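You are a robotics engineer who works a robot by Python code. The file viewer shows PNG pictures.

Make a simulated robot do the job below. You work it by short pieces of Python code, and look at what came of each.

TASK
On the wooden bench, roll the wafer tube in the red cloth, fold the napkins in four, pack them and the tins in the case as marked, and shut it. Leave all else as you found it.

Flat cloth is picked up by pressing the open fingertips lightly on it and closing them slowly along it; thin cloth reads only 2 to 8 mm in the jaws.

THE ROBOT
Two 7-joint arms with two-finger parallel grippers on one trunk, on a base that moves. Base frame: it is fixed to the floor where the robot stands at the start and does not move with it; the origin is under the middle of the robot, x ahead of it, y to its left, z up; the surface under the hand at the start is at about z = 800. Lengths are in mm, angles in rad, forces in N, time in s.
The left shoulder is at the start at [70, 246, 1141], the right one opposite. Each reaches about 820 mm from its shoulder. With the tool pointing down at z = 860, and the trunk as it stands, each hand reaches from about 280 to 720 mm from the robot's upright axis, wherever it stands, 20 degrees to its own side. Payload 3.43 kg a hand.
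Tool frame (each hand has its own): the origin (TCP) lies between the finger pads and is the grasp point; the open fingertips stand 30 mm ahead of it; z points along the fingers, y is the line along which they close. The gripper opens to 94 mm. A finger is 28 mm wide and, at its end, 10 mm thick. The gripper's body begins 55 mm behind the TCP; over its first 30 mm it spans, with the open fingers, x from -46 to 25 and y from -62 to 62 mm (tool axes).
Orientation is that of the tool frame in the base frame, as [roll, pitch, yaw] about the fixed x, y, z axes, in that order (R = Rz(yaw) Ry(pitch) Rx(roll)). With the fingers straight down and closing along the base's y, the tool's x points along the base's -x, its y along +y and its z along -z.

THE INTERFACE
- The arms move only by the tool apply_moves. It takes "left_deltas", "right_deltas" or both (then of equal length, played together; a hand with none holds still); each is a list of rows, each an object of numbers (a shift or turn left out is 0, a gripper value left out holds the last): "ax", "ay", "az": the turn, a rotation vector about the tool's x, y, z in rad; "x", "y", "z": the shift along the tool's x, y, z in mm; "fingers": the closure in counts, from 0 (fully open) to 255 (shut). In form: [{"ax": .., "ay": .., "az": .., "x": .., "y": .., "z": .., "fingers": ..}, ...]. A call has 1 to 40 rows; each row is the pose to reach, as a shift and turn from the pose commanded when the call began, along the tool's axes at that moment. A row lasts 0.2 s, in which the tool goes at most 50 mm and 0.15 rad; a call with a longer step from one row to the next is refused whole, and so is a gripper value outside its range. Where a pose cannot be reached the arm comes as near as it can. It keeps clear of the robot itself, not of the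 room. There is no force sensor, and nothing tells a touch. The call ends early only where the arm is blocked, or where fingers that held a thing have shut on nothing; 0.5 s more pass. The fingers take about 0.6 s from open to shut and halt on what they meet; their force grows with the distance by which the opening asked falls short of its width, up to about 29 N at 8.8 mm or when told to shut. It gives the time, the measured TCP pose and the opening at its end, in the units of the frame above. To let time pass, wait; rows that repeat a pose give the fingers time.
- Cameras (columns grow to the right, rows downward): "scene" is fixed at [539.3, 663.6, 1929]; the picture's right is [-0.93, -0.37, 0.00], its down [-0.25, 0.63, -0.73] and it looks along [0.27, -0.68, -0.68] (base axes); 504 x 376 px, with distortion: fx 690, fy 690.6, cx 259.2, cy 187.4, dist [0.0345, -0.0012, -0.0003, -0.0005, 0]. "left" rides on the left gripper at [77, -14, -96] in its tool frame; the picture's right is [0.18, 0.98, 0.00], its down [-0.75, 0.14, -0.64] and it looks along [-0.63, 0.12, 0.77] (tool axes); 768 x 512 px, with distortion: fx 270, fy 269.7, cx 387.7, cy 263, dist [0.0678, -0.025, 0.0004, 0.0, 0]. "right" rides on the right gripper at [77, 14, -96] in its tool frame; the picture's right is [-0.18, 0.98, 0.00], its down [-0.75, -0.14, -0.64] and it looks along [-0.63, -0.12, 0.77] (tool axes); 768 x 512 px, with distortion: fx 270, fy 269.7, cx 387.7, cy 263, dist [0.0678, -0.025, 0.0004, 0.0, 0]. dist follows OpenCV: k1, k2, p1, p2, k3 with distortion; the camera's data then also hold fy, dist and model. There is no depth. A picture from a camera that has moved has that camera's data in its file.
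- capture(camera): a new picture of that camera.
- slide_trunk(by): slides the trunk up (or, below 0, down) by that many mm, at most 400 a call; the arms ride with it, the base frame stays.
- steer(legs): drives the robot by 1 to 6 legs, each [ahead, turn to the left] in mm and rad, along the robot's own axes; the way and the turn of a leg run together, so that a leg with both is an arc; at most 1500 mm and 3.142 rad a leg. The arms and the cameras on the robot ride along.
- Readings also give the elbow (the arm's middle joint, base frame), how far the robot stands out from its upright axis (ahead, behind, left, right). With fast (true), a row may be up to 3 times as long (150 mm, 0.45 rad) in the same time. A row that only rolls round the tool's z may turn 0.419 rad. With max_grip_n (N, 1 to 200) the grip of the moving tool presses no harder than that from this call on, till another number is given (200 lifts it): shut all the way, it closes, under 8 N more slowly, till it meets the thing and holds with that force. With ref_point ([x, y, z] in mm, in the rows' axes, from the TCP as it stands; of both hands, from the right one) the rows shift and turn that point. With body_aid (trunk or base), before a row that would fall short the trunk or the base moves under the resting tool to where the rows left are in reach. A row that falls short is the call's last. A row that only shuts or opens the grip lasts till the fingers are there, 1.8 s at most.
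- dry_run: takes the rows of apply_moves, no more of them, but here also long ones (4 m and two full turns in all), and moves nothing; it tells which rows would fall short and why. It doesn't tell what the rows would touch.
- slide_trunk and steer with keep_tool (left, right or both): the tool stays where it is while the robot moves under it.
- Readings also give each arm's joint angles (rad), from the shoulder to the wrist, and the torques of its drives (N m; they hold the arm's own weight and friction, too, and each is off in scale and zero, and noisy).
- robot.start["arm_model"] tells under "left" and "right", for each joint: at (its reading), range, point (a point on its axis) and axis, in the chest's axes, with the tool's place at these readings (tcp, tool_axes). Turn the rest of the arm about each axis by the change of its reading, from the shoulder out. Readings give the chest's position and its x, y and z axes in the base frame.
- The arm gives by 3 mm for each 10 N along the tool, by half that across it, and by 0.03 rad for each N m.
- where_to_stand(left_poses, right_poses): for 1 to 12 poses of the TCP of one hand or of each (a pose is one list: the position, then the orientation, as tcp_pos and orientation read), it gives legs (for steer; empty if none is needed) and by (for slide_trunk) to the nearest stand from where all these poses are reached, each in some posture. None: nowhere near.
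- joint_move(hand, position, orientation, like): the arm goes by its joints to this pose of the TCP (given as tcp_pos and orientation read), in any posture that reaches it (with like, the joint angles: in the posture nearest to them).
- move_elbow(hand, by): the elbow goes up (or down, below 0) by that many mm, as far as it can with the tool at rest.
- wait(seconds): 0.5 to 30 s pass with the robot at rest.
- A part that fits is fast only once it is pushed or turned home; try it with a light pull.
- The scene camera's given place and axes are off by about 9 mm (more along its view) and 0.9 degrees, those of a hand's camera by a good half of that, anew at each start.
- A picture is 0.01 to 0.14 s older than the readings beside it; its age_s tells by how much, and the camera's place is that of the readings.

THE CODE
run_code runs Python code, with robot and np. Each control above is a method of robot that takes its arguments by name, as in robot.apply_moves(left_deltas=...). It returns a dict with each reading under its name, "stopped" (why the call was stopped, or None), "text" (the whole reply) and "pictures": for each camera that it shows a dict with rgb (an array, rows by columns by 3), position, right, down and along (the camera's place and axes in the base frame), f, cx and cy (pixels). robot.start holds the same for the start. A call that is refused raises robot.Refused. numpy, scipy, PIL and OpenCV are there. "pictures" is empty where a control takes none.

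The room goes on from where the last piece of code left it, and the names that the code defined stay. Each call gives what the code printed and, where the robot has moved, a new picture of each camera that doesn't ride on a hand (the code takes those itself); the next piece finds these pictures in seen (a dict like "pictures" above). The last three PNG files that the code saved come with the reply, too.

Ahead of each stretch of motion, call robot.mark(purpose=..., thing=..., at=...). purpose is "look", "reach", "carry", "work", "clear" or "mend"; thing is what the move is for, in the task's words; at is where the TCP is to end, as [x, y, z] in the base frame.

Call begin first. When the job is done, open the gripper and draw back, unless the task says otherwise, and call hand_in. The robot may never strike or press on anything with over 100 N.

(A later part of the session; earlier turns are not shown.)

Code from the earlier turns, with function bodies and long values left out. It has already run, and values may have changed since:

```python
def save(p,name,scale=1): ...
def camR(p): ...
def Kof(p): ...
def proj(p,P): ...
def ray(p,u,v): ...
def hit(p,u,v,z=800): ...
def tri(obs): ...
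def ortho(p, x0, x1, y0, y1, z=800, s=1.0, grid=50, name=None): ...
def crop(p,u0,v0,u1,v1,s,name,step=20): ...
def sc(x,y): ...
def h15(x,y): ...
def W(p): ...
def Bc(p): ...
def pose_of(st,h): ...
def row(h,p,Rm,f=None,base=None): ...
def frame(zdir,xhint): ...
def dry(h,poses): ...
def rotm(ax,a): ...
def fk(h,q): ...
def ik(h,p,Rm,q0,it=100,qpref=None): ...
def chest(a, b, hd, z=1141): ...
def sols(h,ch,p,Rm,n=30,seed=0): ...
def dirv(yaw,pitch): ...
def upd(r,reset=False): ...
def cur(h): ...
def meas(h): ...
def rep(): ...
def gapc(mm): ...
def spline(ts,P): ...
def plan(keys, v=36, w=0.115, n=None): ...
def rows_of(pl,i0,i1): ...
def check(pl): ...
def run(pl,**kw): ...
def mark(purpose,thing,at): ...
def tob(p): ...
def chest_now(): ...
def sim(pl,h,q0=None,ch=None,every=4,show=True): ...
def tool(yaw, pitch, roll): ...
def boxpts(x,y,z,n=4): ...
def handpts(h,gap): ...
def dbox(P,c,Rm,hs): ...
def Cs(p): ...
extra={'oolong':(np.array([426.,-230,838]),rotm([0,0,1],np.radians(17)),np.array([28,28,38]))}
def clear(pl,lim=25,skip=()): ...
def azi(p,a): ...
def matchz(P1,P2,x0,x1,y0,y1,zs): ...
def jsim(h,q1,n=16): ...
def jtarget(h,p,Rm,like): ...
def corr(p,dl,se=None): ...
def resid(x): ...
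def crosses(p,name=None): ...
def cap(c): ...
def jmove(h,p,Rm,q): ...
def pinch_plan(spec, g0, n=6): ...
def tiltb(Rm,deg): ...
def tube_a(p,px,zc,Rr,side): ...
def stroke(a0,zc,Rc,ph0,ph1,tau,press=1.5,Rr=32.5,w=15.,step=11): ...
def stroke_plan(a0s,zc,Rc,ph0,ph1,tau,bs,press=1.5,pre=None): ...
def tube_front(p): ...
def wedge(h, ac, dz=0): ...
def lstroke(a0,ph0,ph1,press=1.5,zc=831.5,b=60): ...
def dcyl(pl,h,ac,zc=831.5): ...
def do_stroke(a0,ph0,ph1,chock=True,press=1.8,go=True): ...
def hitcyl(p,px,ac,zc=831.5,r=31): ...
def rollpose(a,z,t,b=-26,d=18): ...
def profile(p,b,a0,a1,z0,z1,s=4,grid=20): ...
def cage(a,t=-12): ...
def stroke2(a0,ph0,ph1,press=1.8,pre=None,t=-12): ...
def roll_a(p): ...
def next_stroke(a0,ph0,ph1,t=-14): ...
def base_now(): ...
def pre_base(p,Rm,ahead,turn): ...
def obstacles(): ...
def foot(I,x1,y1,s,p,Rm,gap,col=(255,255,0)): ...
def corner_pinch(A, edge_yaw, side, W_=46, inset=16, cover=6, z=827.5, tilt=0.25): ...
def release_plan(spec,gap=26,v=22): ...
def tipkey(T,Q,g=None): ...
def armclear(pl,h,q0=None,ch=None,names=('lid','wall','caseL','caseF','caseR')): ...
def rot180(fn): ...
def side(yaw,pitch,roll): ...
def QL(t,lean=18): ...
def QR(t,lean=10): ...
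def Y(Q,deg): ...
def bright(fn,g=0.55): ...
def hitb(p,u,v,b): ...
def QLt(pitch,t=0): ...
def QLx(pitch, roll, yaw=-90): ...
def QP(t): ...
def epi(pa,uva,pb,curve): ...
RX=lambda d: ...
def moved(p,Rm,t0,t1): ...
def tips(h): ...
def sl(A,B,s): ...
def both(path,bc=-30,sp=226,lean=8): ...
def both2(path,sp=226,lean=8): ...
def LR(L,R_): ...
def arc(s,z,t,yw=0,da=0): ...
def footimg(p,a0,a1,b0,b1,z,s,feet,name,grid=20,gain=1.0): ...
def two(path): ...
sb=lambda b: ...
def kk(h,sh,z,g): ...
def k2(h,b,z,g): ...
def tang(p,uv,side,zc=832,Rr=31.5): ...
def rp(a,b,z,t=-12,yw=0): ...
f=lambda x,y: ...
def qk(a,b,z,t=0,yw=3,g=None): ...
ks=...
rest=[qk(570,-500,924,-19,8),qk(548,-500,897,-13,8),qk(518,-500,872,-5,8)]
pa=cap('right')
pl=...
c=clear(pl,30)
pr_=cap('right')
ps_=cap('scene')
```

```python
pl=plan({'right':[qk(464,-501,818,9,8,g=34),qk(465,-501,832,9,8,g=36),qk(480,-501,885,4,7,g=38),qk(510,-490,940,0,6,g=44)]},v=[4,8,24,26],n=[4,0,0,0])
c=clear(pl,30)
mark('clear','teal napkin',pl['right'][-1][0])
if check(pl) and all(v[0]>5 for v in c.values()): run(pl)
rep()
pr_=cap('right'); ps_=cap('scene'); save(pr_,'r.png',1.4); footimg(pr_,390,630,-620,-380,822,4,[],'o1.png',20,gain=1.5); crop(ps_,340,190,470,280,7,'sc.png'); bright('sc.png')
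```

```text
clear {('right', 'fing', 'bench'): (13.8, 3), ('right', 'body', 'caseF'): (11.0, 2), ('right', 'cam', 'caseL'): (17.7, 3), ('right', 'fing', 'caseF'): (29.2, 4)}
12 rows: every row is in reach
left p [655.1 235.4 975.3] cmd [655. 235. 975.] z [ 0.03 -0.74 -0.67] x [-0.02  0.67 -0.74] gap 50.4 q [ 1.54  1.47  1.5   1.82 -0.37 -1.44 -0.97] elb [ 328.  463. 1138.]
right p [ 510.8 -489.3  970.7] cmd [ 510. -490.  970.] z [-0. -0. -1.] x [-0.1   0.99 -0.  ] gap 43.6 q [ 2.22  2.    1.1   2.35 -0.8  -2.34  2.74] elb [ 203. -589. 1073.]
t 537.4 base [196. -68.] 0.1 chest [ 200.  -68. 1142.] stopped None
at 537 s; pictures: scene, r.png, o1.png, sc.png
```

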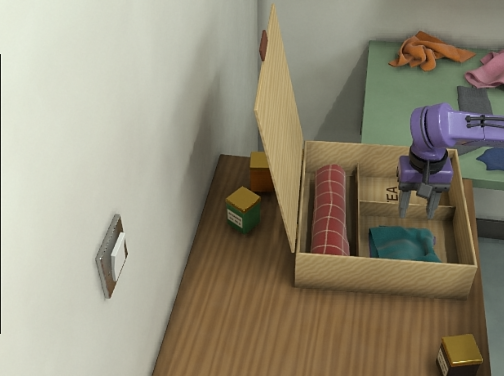

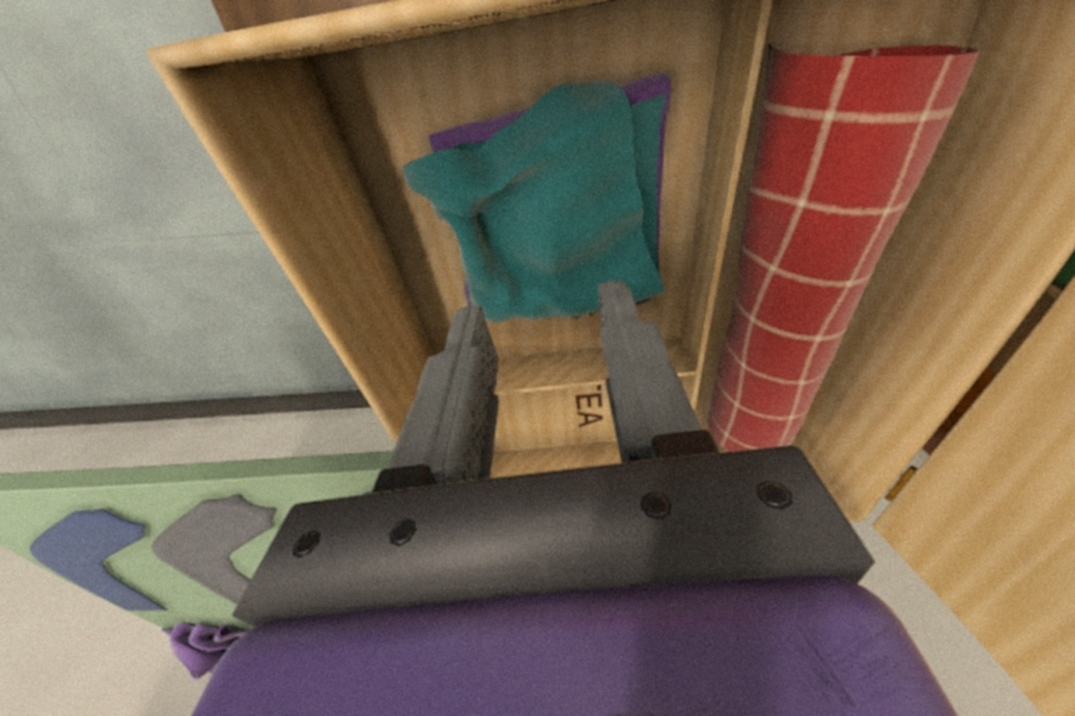

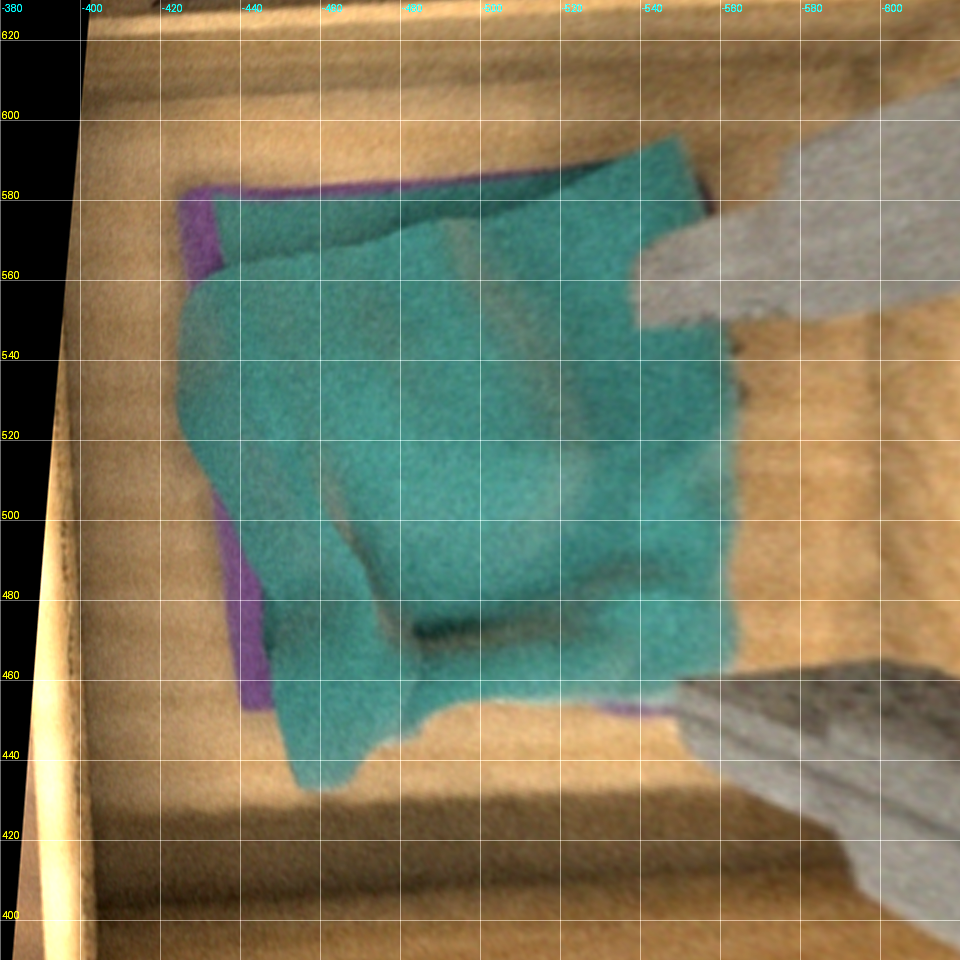

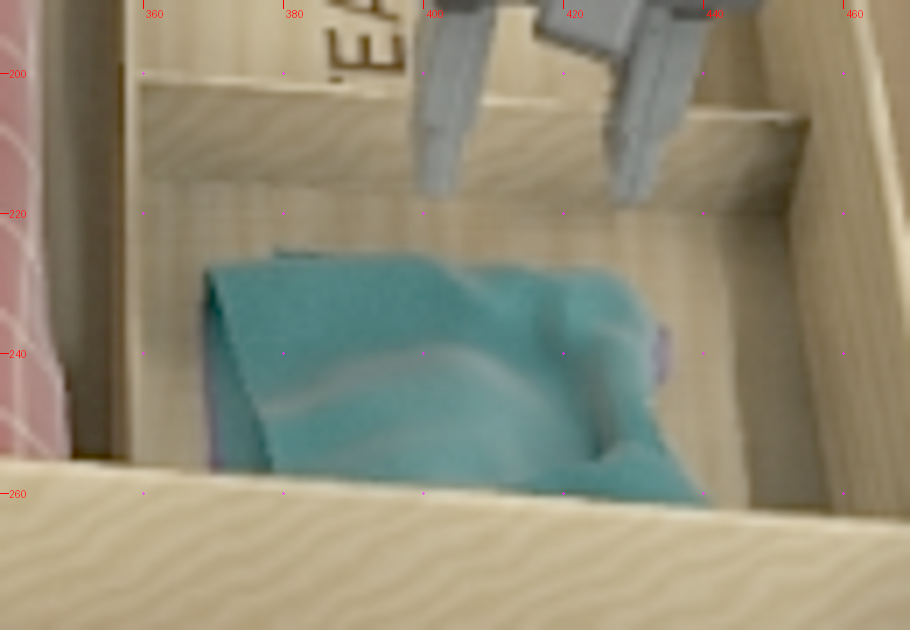

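```python
pr_A=pr_
pl=plan({'right':[qk(545,-425,945,0,14,44)]},v=26)
mark('reach','cream napkin',[565,-18,830])
if check(pl): run(pl)
pr_=cap('right'); save(pr_,'r.png',1.4); crop(pr_,240,110,480,330,4.2,'rc.png'); bright('rc.png'); crop(pr_A,270,30,500,250,4.2,'ra.png'); bright('ra.png')
```

```text
3 rows: every row is in reach
at 539 s; pictures: scene, r.png, rc.png, ra.png
```

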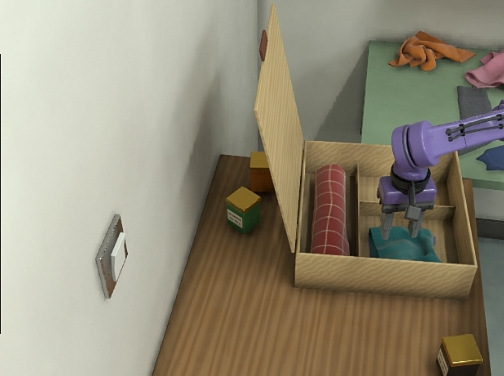

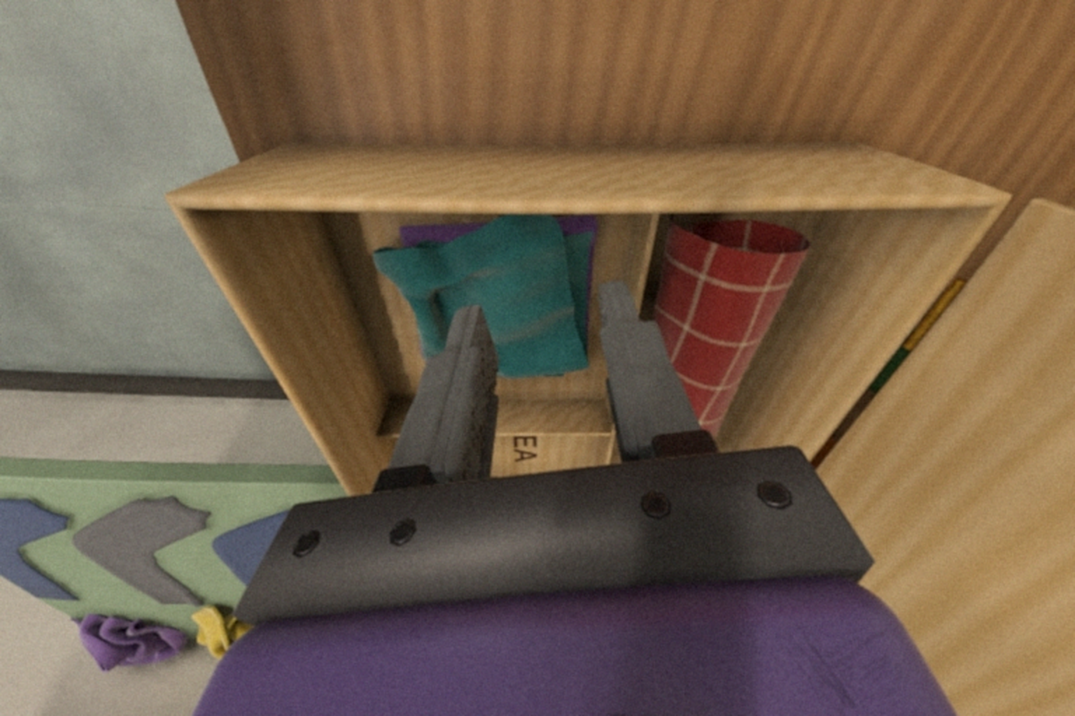

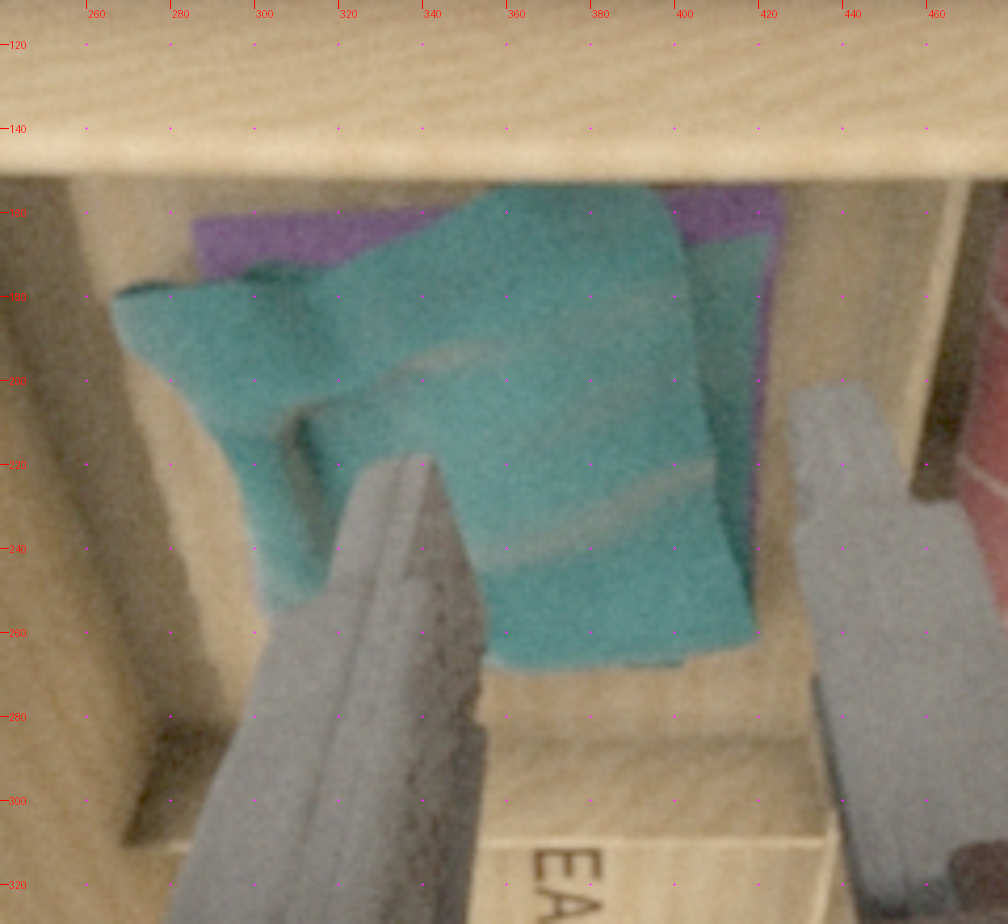

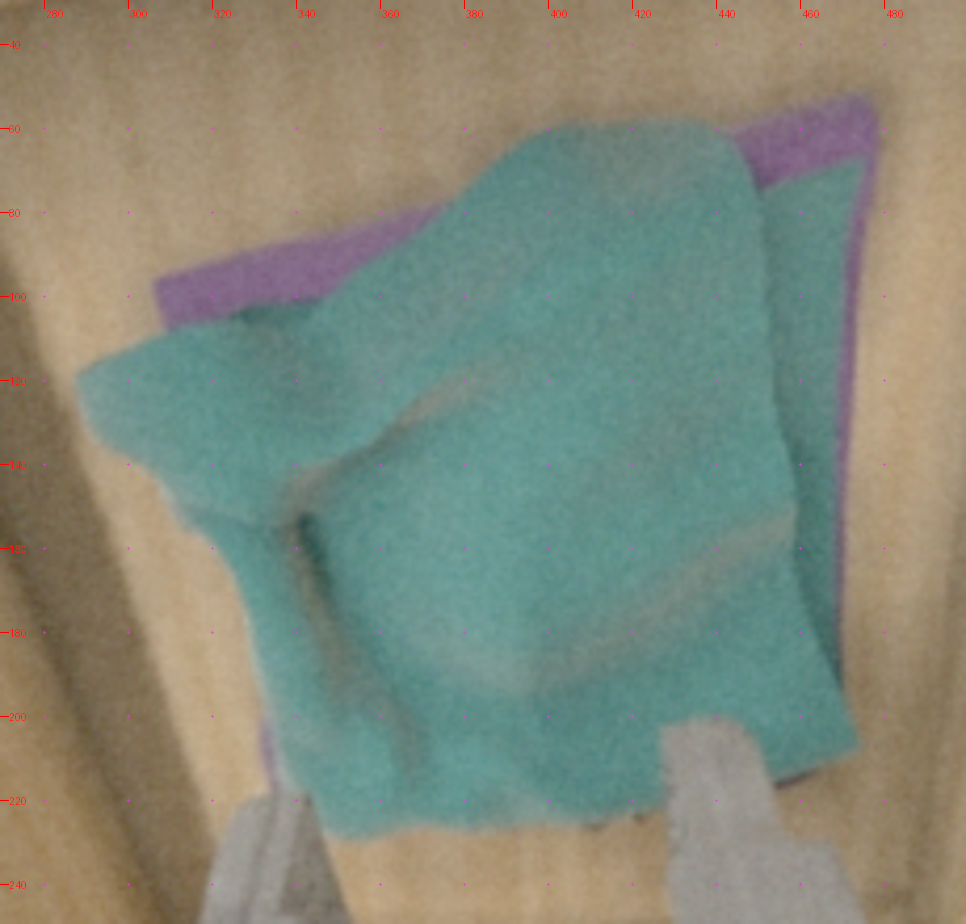

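```python
for n,a_,b_ in [('crease corner',(288,119),(266,180)),('V',(340,152),(308,208)),('far right',(473,207),(419,261)),('L2 corner',(475,67),(423,165)),('purple corner',(306,96),(285,162)),('wrinkle end',(458,153),(409,222))]:
    print(n,*tri([(pr_A,*a_),(pr_,*b_)]))
Qc=tool(4,90,180)
pl=plan({'right':[qk(570,-300,945,0,40,44),qk(572,-130,915,0,76,44),tipkey([562,-18,855],Qc,44)]},v=38,w=0.13)
c=clear(pl,30); sim(pl,'right')
if check(pl) and all(v[0]>15 for v in c.values()): run(pl)
rep()
pr_=cap('right'); save(pr_,'r.png',1.4); footimg(pr_,460,680,-170,50,810,4.4,[],'o1.png',20,gain=1.1)
```

```text
crease corner [ 435.29 -453.68  827.64] [0.1, 0.1]
V [ 470.29 -481.79  825.97] [0.9, 0.9]
far right [ 592.71 -545.36  826.49] [0.4, 0.4]
L2 corner [ 581.35 -433.23  820.42] [0.1, 0.1]
purple corner [ 449.89 -441.92  810.9 ] [0.2, 0.2]
wrinkle end [ 573.97 -491.85  826.02] [0.4, 0.4]
clear {}
0 [ 550. -405.  975.] [ 2.27  1.65  0.96  2.36 -0.85 -2.06  2.64] [ 283. -605. 1130.] 0.0 0.0
4 [ 571. -266.  973.] [ 2.18  1.07  1.01  2.32 -0.87 -1.65  2.4 ] [ 411. -556. 1221.] 0.0 0.0
8 [ 572. -130.  945.] [ 1.97  0.57  1.18  2.14 -0.94 -1.5   2.16] [ 514. -446. 1232.] 0.0 0.0
12 [562. -18. 885.] [ 1.76  0.17  1.23  1.86 -1.06 -1.45  1.99] [ 557. -334. 1187.] 0.0 0.0
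13 rows: every row is in reach
left p [655.1 235.3 975.4] cmd [655. 235. 975.] z [ 0.03 -0.74 -0.67] x [-0.02  0.67 -0.74] gap 50.4 q [ 1.54  1.47  1.5   1.82 -0.36 -1.44 -0.97] elb [ 328.  463. 1137.]
right p [563.  -16.8 884.9] cmd [562. -18. 885.] z [ 0. -0. -1.] x [-1.   -0.07  0.  ] gap 43.6 q [ 1.77  0.16  1.22  1.86 -1.05 -1.44  1.99] elb [ 557. -333. 1188.]
t 542.0 base [196. -68.] 0.1 chest [ 200.  -68. 1141.] stopped None
at 542 s; pictures: scene, r.png, o1.png
```

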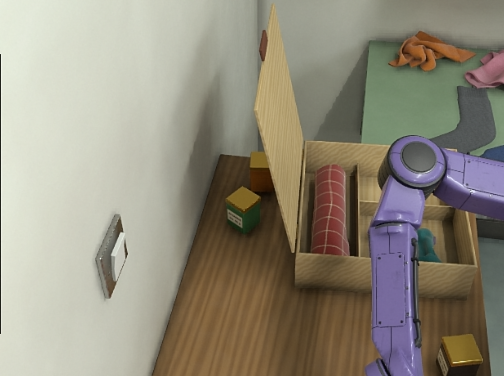

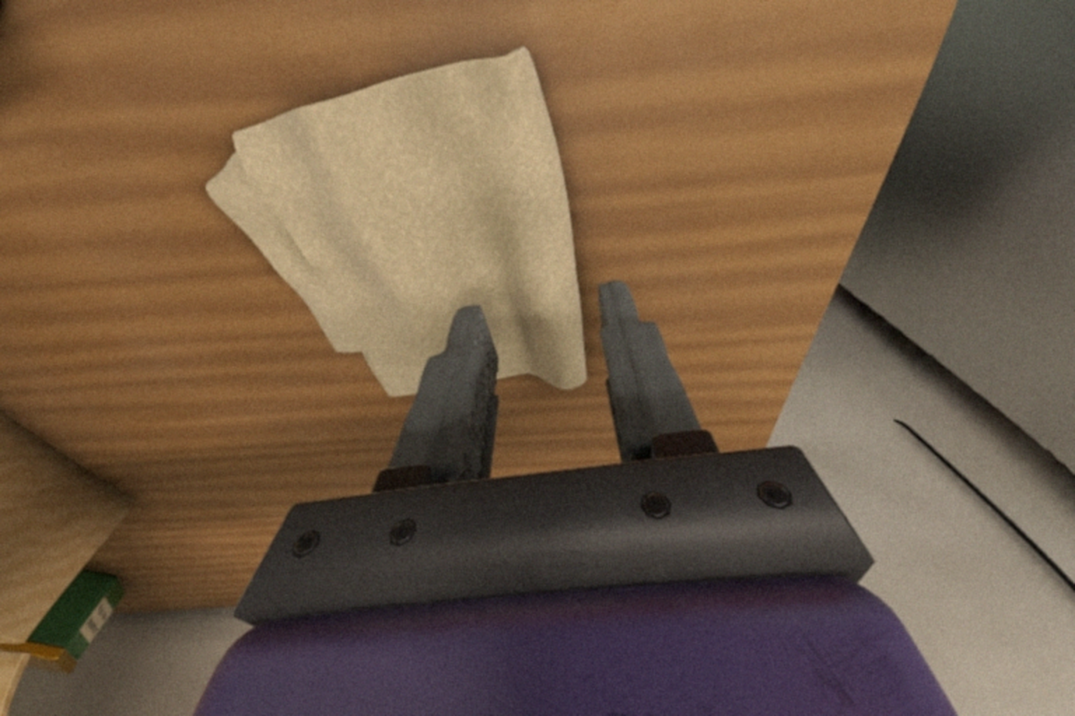

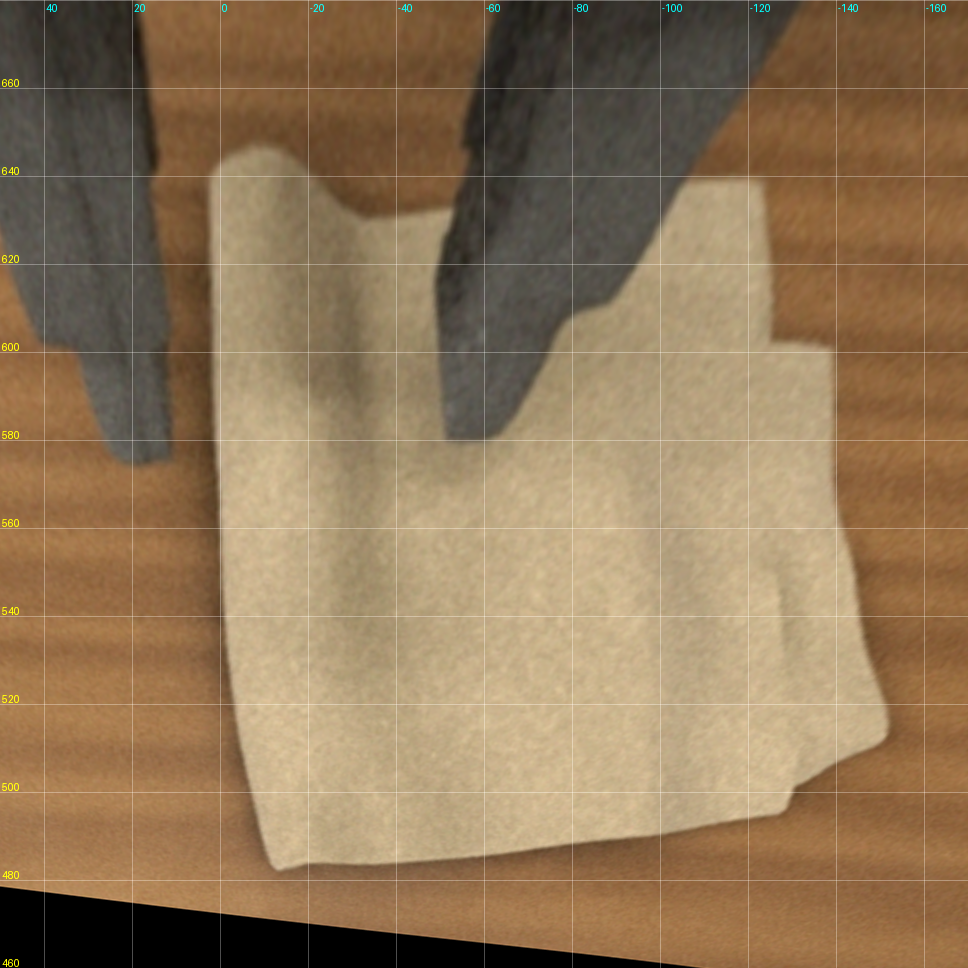

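```python
g0=50; Qc=rotm([1,0,0],np.radians(-1.2))@tool(3,90,180); dq=np.array([np.sin(np.radians(3)),-np.cos(np.radians(3)),0])
Pq=np.array([554,5.5,829.5])+dq*g0/2
pl=plan({'right':[(Pq+[0,0,22],Qc,g0),(Pq,Qc,g0)]},v=[20,9])
c=clear(pl,30,skip=('cream',))
ok=check(pl)
if ok: run(pl)
rep()
pa=cap('right'); crop(pa,280,100,500,320,4,'ra.png')
if ok:
    mark('work','cream napkin',Pq+dq*22)
    pl=pinch_plan({'right':dq*(g0-6)/2},g0,n=7)
    run(pl,max_grip_n=25); rep()
pr_=cap('right'); crop(pr_,240,40,560,320,3,'rc.png')
```

```text
clear {('right', 'fing', 'bench'): (-1.2, 4)}
5 rows: every row is in reach
left p [654.7 235.4 975.6] cmd [655. 235. 975.] z [ 0.02 -0.74 -0.67] x [-0.02  0.67 -0.74] gap 50.4 q [ 1.54  1.47  1.5   1.82 -0.36 -1.44 -0.97] elb [ 328.  463. 1138.]
right p [556.  -18.3 831.5] cmd [555.3 -19.5 829.5] z [ 0.   -0.02 -1.  ] x [-1.   -0.05 -0.  ] gap 49.7 q [ 1.68  0.11  1.14  1.82 -1.18 -1.37  2.02] elb [ 561. -319. 1161.]
t 543.4 base [196. -68.] 0.1 chest [ 199.  -68. 1142.] stopped None
left p [654.5 235.7 975.4] cmd [655. 235. 975.] z [ 0.03 -0.74 -0.67] x [-0.02  0.67 -0.74] gap 50.4 q [ 1.54  1.47  1.5   1.82 -0.36 -1.44 -0.97] elb [ 328.  463. 1138.]
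right p [557.  -39.3 832. ] cmd [556.5 -41.4 829.5] z [-0.   -0.02 -1.  ] x [-1.   -0.06  0.  ] gap 2.9 q [ 1.68  0.19  1.13  1.88 -1.2  -1.37  2.  ] elb [ 560. -341. 1162.]
t 545.6 base [196. -68.] 0.1 chest [ 199.  -68. 1142.] stopped None
at 546 s; pictures: scene, ra.png, rc.png
```

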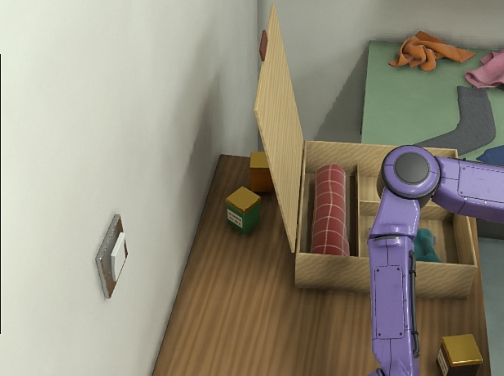

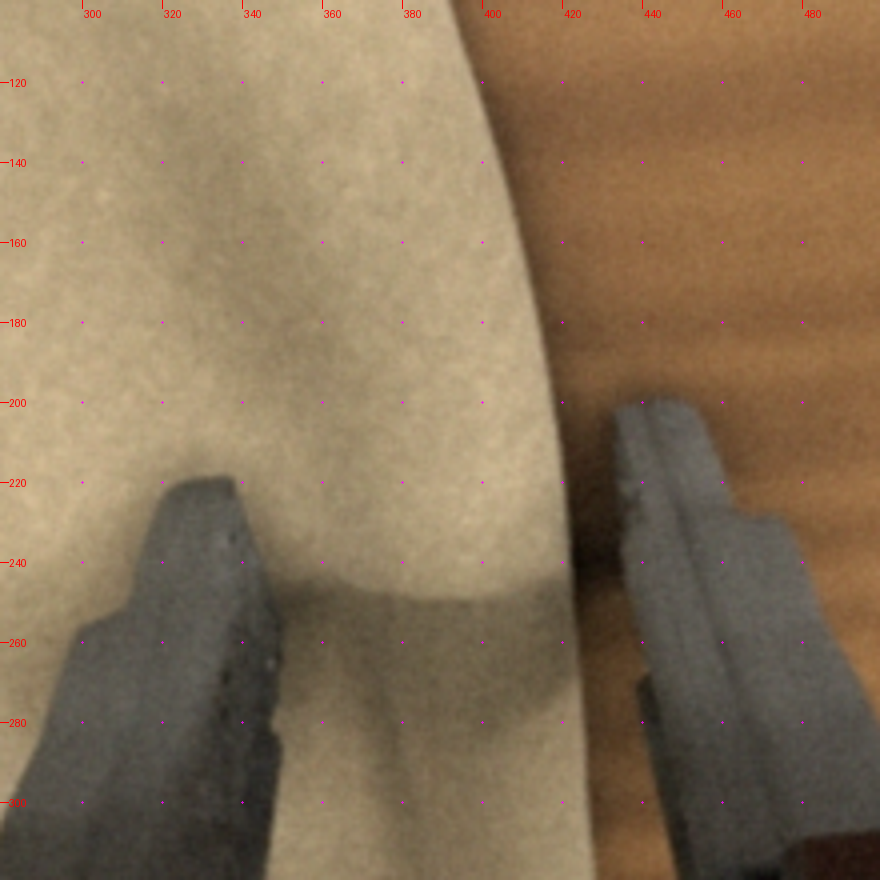

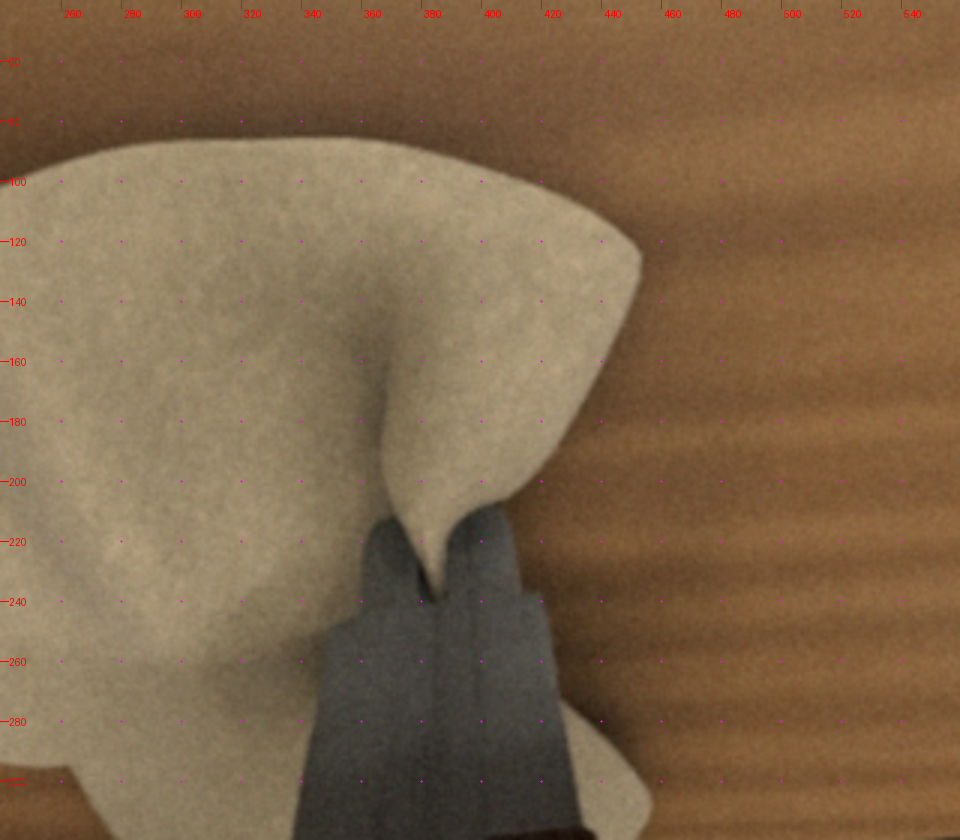

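```python
p,Q=cur('right')
pl=plan({'right':[(p+[0,-3,26],Q,None),(p+[1,-20,72],Q,None)]},v=[12,18])
mark('carry','cream napkin',[510,-465,865])
if check(pl): run(pl)
rep()
pr_=cap('right'); pl_=cap('left'); crop(pr_,200,0,560,320,2.7,'rc.png'); crop(pl_,220,90,420,260,5,'lc.png')
```

```text
6 rows: every row is in reach
left p [655.2 235.5 975.3] cmd [655. 235. 975.] z [ 0.03 -0.74 -0.67] x [-0.02  0.67 -0.74] gap 50.4 q [ 1.53  1.47  1.5   1.82 -0.37 -1.44 -0.97] elb [ 328.  463. 1139.]
right p [557.8 -60.6 901.7] cmd [557.5 -61.4 901.5] z [-0.   -0.02 -1.  ] x [-1.   -0.06  0.  ] gap 2.9 q [ 1.83  0.3   1.21  2.   -1.02 -1.47  2.  ] elb [ 549. -372. 1206.]
t 547.2 base [196. -68.] 0.1 chest [ 200.  -68. 1143.] stopped None
at 547 s; pictures: scene, rc.png, lc.png
```

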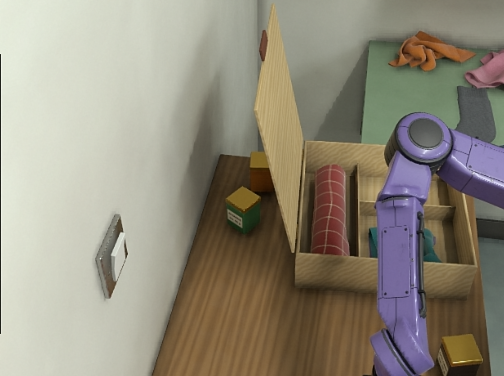

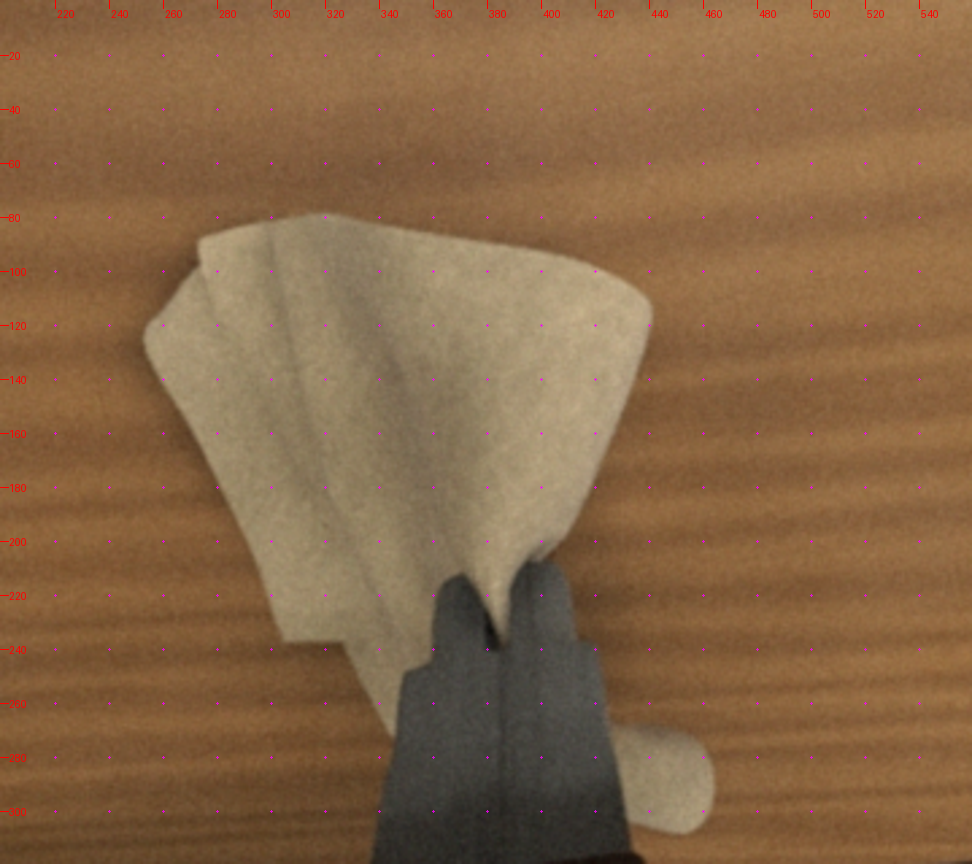

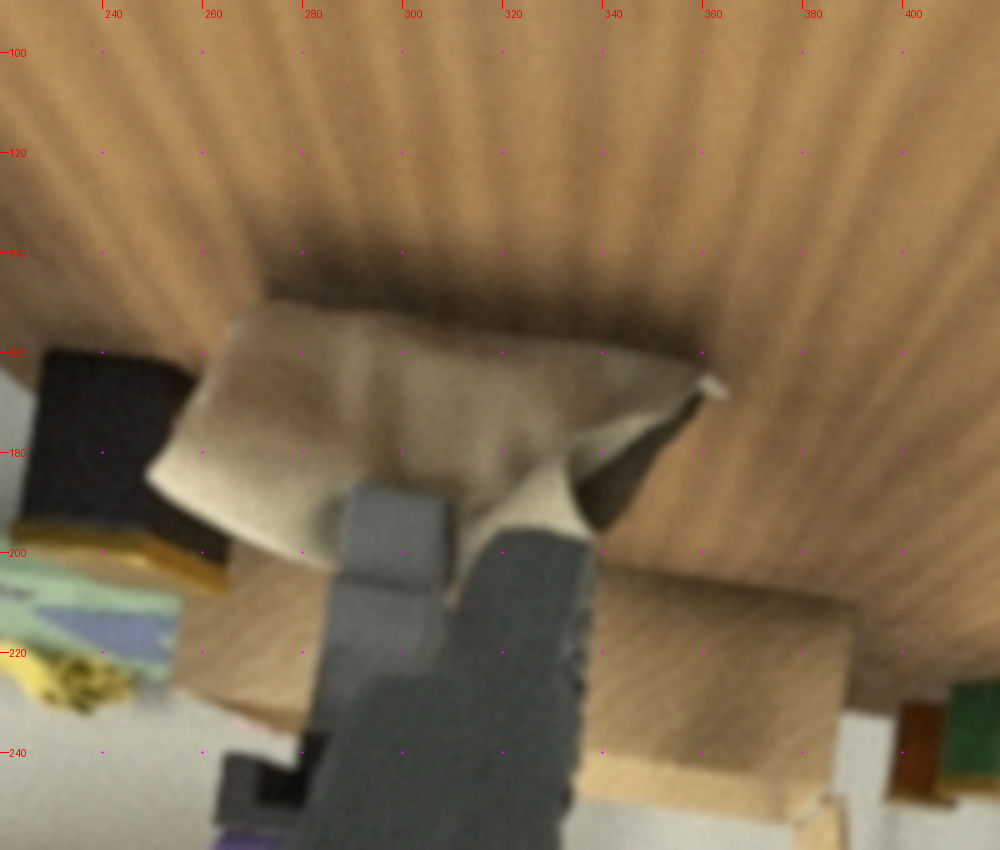

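```python
del extra['cream']
def ck(a,b,z,t=0,yw=3,g=None): return tipkey([a,b,z],rotm([1,0,0],np.radians(t))@tool(yw,90,180),g)
ks=[ck(562,-95,945),ck(575,-210,1020),ck(572,-340,1048),ck(535,-490,1040,-4),ck(503,-565,995,-10),ck(501,-574,955,-12)]
rest=[ck(500,-562,925,-11),ck(499,-535,895,-8),ck(498,-505,868,-4),ck(497,-484,846,-1),ck(497,-476,832,0)]
pl=plan({'right':ks+rest},v=28); check(pl); clear(pl,30)
pl=plan({'right':ks},v=[24,32,34,34,28,20])
c=clear(pl,40); armclear(pl,'right')
if check(pl) and all(v[0]>15 for v in c.values()): run(pl)
rep()
pr_=cap('right'); ps_=cap('scene'); save(pr_,'r.png',1.4); crop(ps_,330,140,490,280,6,'sc.png')
```

```text
34 rows: every row is in reach
clear {('right', 'body', 'caseL'): (20.8, 33)}
clear {}
arm right {} q end [ 2.45  2.13  1.01  2.28 -0.71 -2.84  1.36]
25 rows: every row is in reach
left p [655.  235.4 975.4] cmd [655. 235. 975.] z [ 0.03 -0.74 -0.67] x [-0.02  0.67 -0.74] gap 50.4 q [ 1.54  1.47  1.5   1.82 -0.36 -1.44 -0.96] elb [ 328.  463. 1137.]
right p [ 501.7 -566.4  985.4] cmd [ 501.  -567.8  984.3] z [ 0.   -0.21 -0.98] x [-1.   -0.05  0.01] gap 2.9 q [ 2.1   2.04  1.26  2.29 -0.9  -2.45  1.1 ] elb [ 184. -585. 1079.]
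t 552.7 base [196. -68.] 0.1 chest [ 200.  -68. 1141.] stopped None
at 553 s; pictures: scene, r.png, sc.png
```

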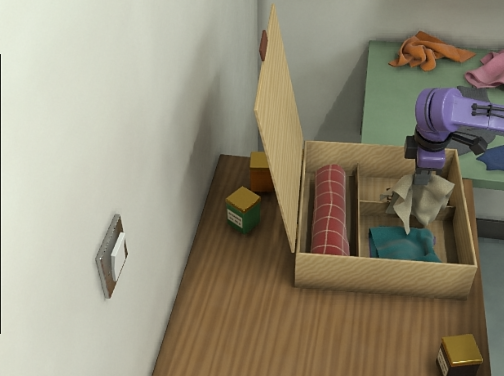

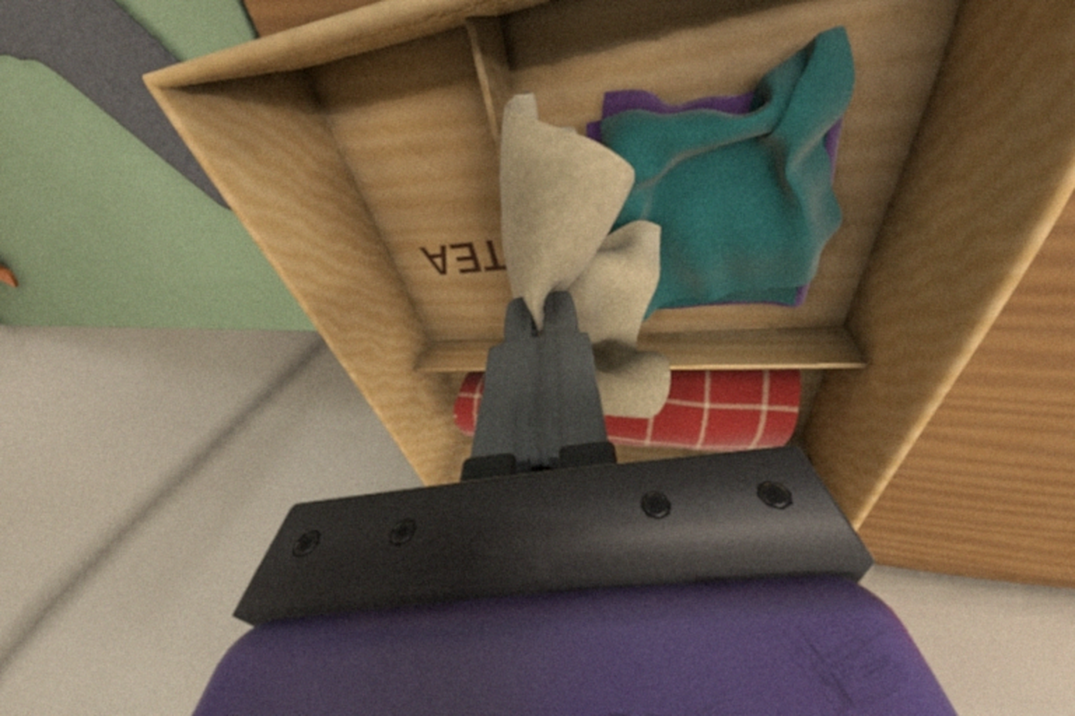

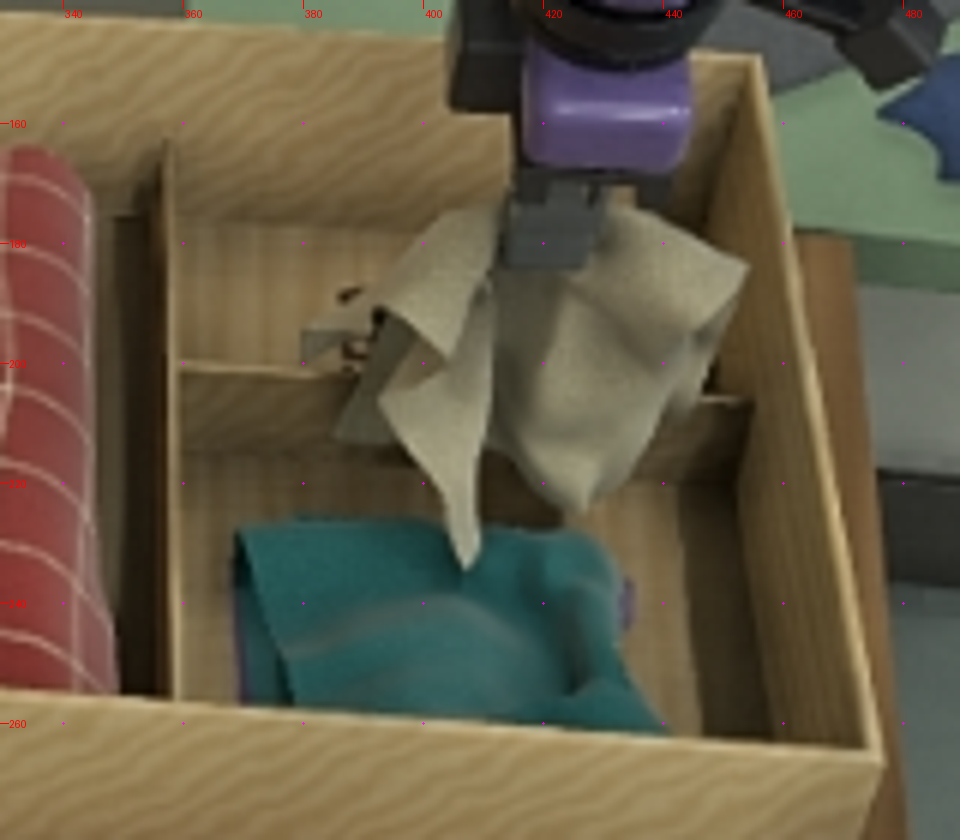

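```python
crop(pr_,330,40,520,320,4,'rc.png',10)
p,Q=meas('right'); T=p+30*Q[:,2]; print(T)
for n,a_,b_ in [('L1 corner',(468,160),(407,234)),('L1 corner b',(437,168),(407,234)),('crease far',(476,265),(404,199)),('crease far2',(465,296),(393,191)),('L1 edge',(456,245),(393,206)),('crease near',(452,125),(454,184)),('bottom near',(372,68),(446,207)),('bottom near b',(415,97),(426,225))]:
    X,e=tri([(pr_,*a_),(ps_,*b_)]); print(n,X.round(),(X-T).round(),e)
```

```text
[ 501.66 -572.55  956.05]
L1 corner [ 510. -527.  845.] [   8.   46. -111.] [0.3, 0.3]
L1 corner b [ 513. -549.  829.] [  12.   23. -127.] [7.9, 7.9]
crease far [ 532. -522.  952.] [30. 50. -4.] [0.5, 0.5]
crease far2 [ 553. -529.  961.] [52. 43.  4.] [2.6, 2.6]
L1 edge [ 548. -535.  914.] [ 46.  37. -42.] [1.8, 1.8]
crease near [ 441. -536.  993.] [-61.  36.  37.] [2.1, 2.1]
bottom near [ 434. -587.  881.] [-67. -15. -75.] [2.8, 2.8]
bottom near b [ 465. -570.  834.] [ -37.    2. -122.] [2.4, 2.4]
at 553 s; pictures: rc.png
```

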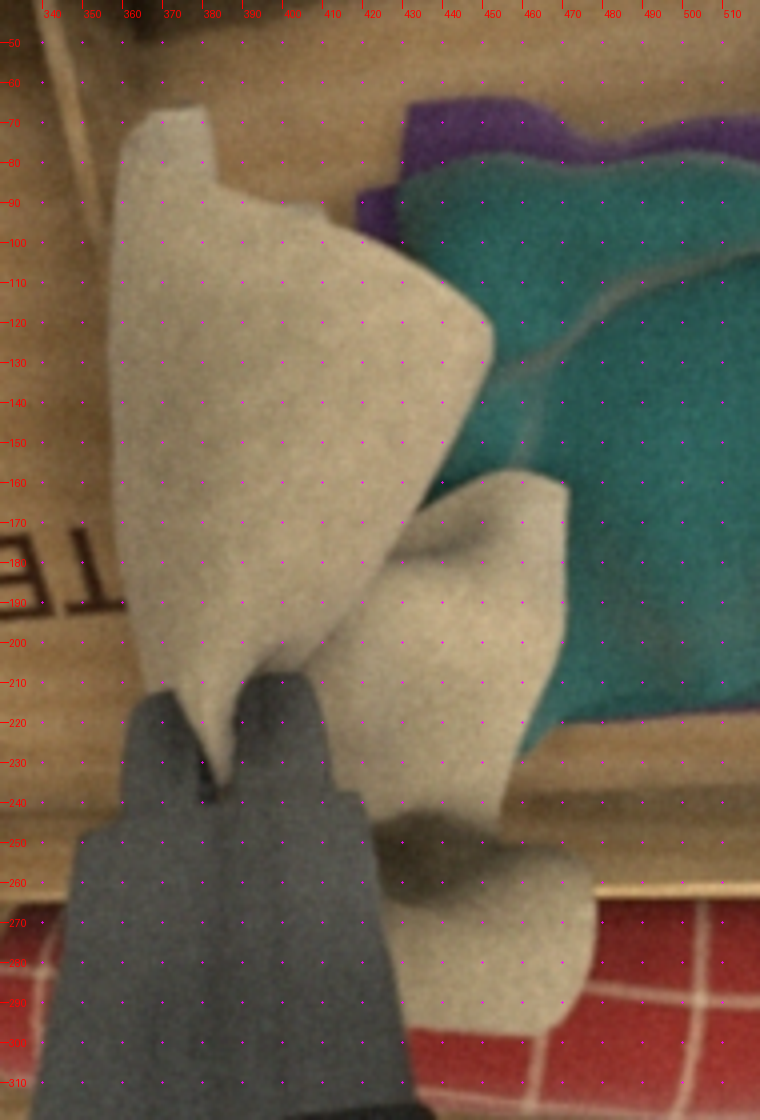

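```python
ks=[ck(515,-605,982,-10),ck(534,-665,975,-10),ck(540,-684,942,-12),ck(532,-645,922,-14),ck(518,-592,908,-14),ck(508,-555,896,-12)]
pl=plan({'right':ks},v=[20,24,18,16,18,18])
c=clear(pl,40); armclear(pl,'right')
mark('carry','cream napkin',[495,-470,862])
if check(pl) and all(v[0]>15 for v in c.values()): run(pl)
rep()
pr_=cap('right'); ps_=cap('scene'); save(pr_,'r.png',1.4); crop(ps_,330,140,490,280,6,'sc.png')
```

```text
clear {}
arm right {} q end [ 2.15  2.06  1.02  2.31 -1.19 -2.24  1.02]
19 rows: every row is in reach
left p [655.1 235.4 975.3] cmd [655. 235. 975.] z [ 0.03 -0.74 -0.67] x [-0.02  0.67 -0.74] gap 50.4 q [ 1.54  1.47  1.5   1.82 -0.37 -1.44 -0.97] elb [ 328.  463. 1138.]
right p [ 508.5 -548.1  926.3] cmd [ 508.  -548.8  925.3] z [ 0.   -0.21 -0.98] x [-1.   -0.05  0.01] gap 2.9 q [ 2.15  2.06  1.02  2.31 -1.19 -2.24  1.02] elb [ 184. -581. 1067.]
t 557.2 base [196. -68.] 0.1 chest [ 200.  -68. 1142.] stopped None
at 557 s; pictures: scene, r.png, sc.png
```

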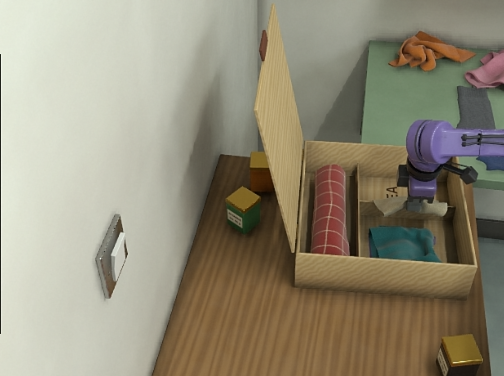

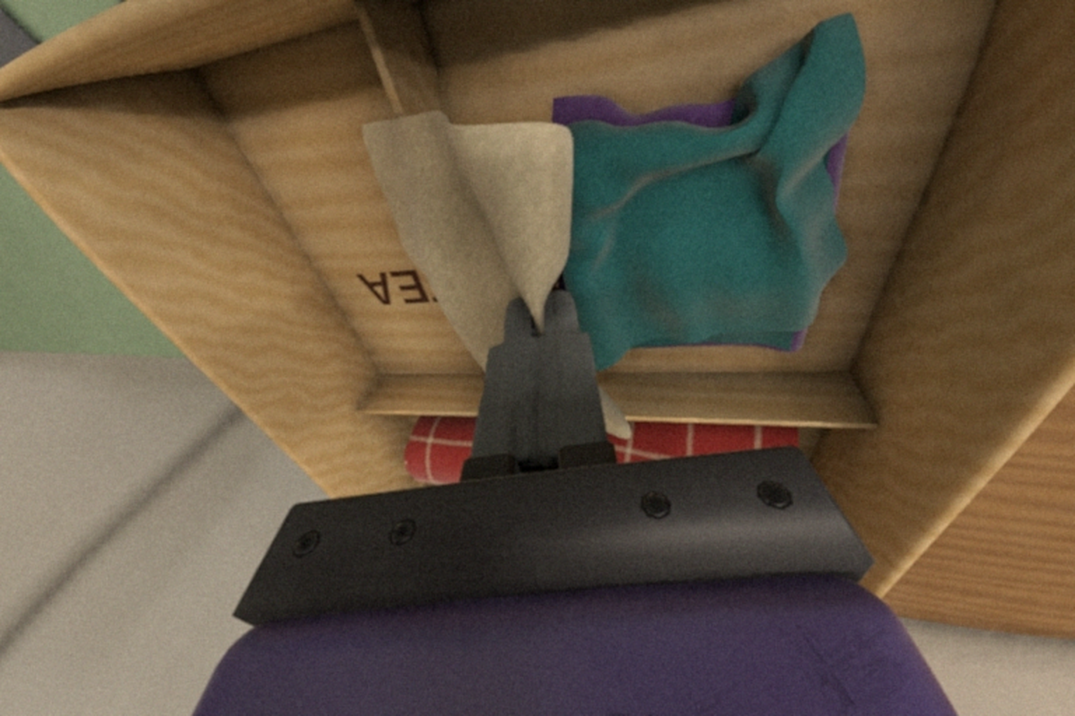

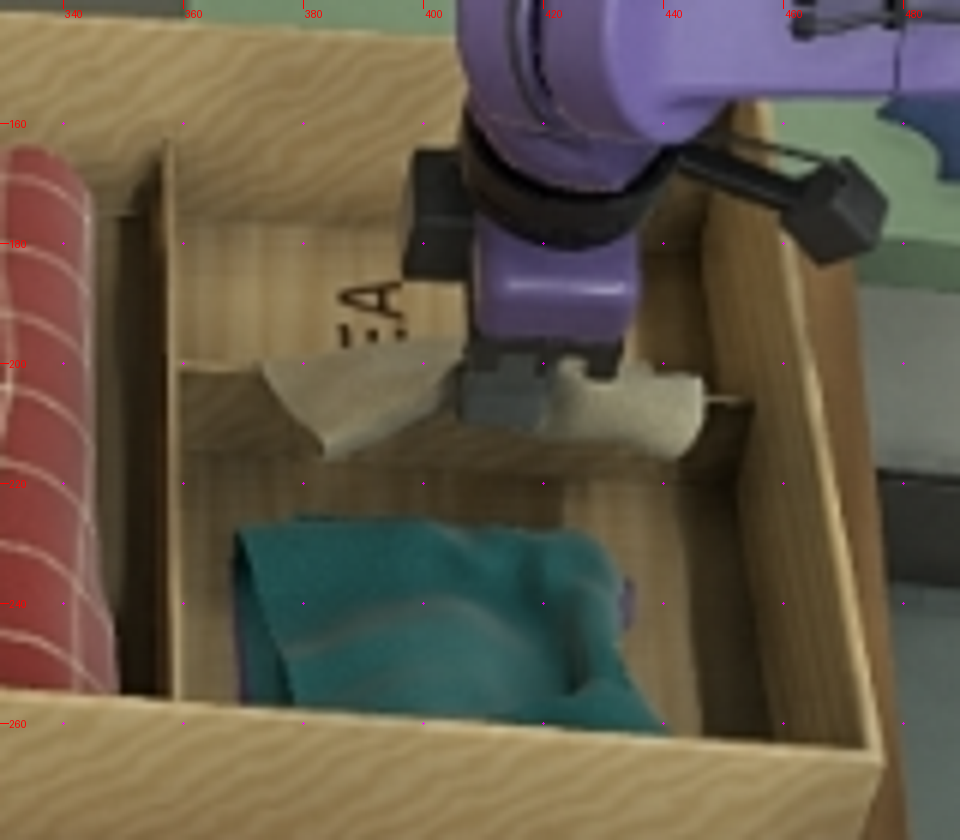

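```python
ks=[ck(502,-520,878,-9),ck(498,-490,858,-5),ck(496,-472,843,-2)]
pl=plan({'right':ks},v=[16,14,10])
c=clear(pl,40)
if check(pl) and all(v[0]>10 for v in c.values()): run(pl)
rep()
pr_=cap('right'); ps_=cap('scene'); save(pr_,'r.png',1.4); crop(ps_,330,140,490,280,6,'sc.png')
```

```text
clear {('right', 'body', 'caseL'): (23.6, 8)}
9 rows: every row is in reach
left p [655.1 235.3 975.3] cmd [655. 235. 975.] z [ 0.03 -0.74 -0.67] x [-0.02  0.67 -0.74] gap 50.4 q [ 1.54  1.47  1.5   1.82 -0.37 -1.44 -0.97] elb [ 328.  463. 1138.]
right p [ 497.  -470.5  873.7] cmd [ 496. -471.  873.] z [-0.   -0.04 -1.  ] x [-1.   -0.05  0.  ] gap 2.9 q [ 2.17  2.08  0.8   2.41 -1.29 -2.02  1.05] elb [ 182. -578. 1056.]
t 559.8 base [196. -68.] 0.1 chest [ 200.  -68. 1142.] stopped None
at 560 s; pictures: scene, r.png, sc.png
```

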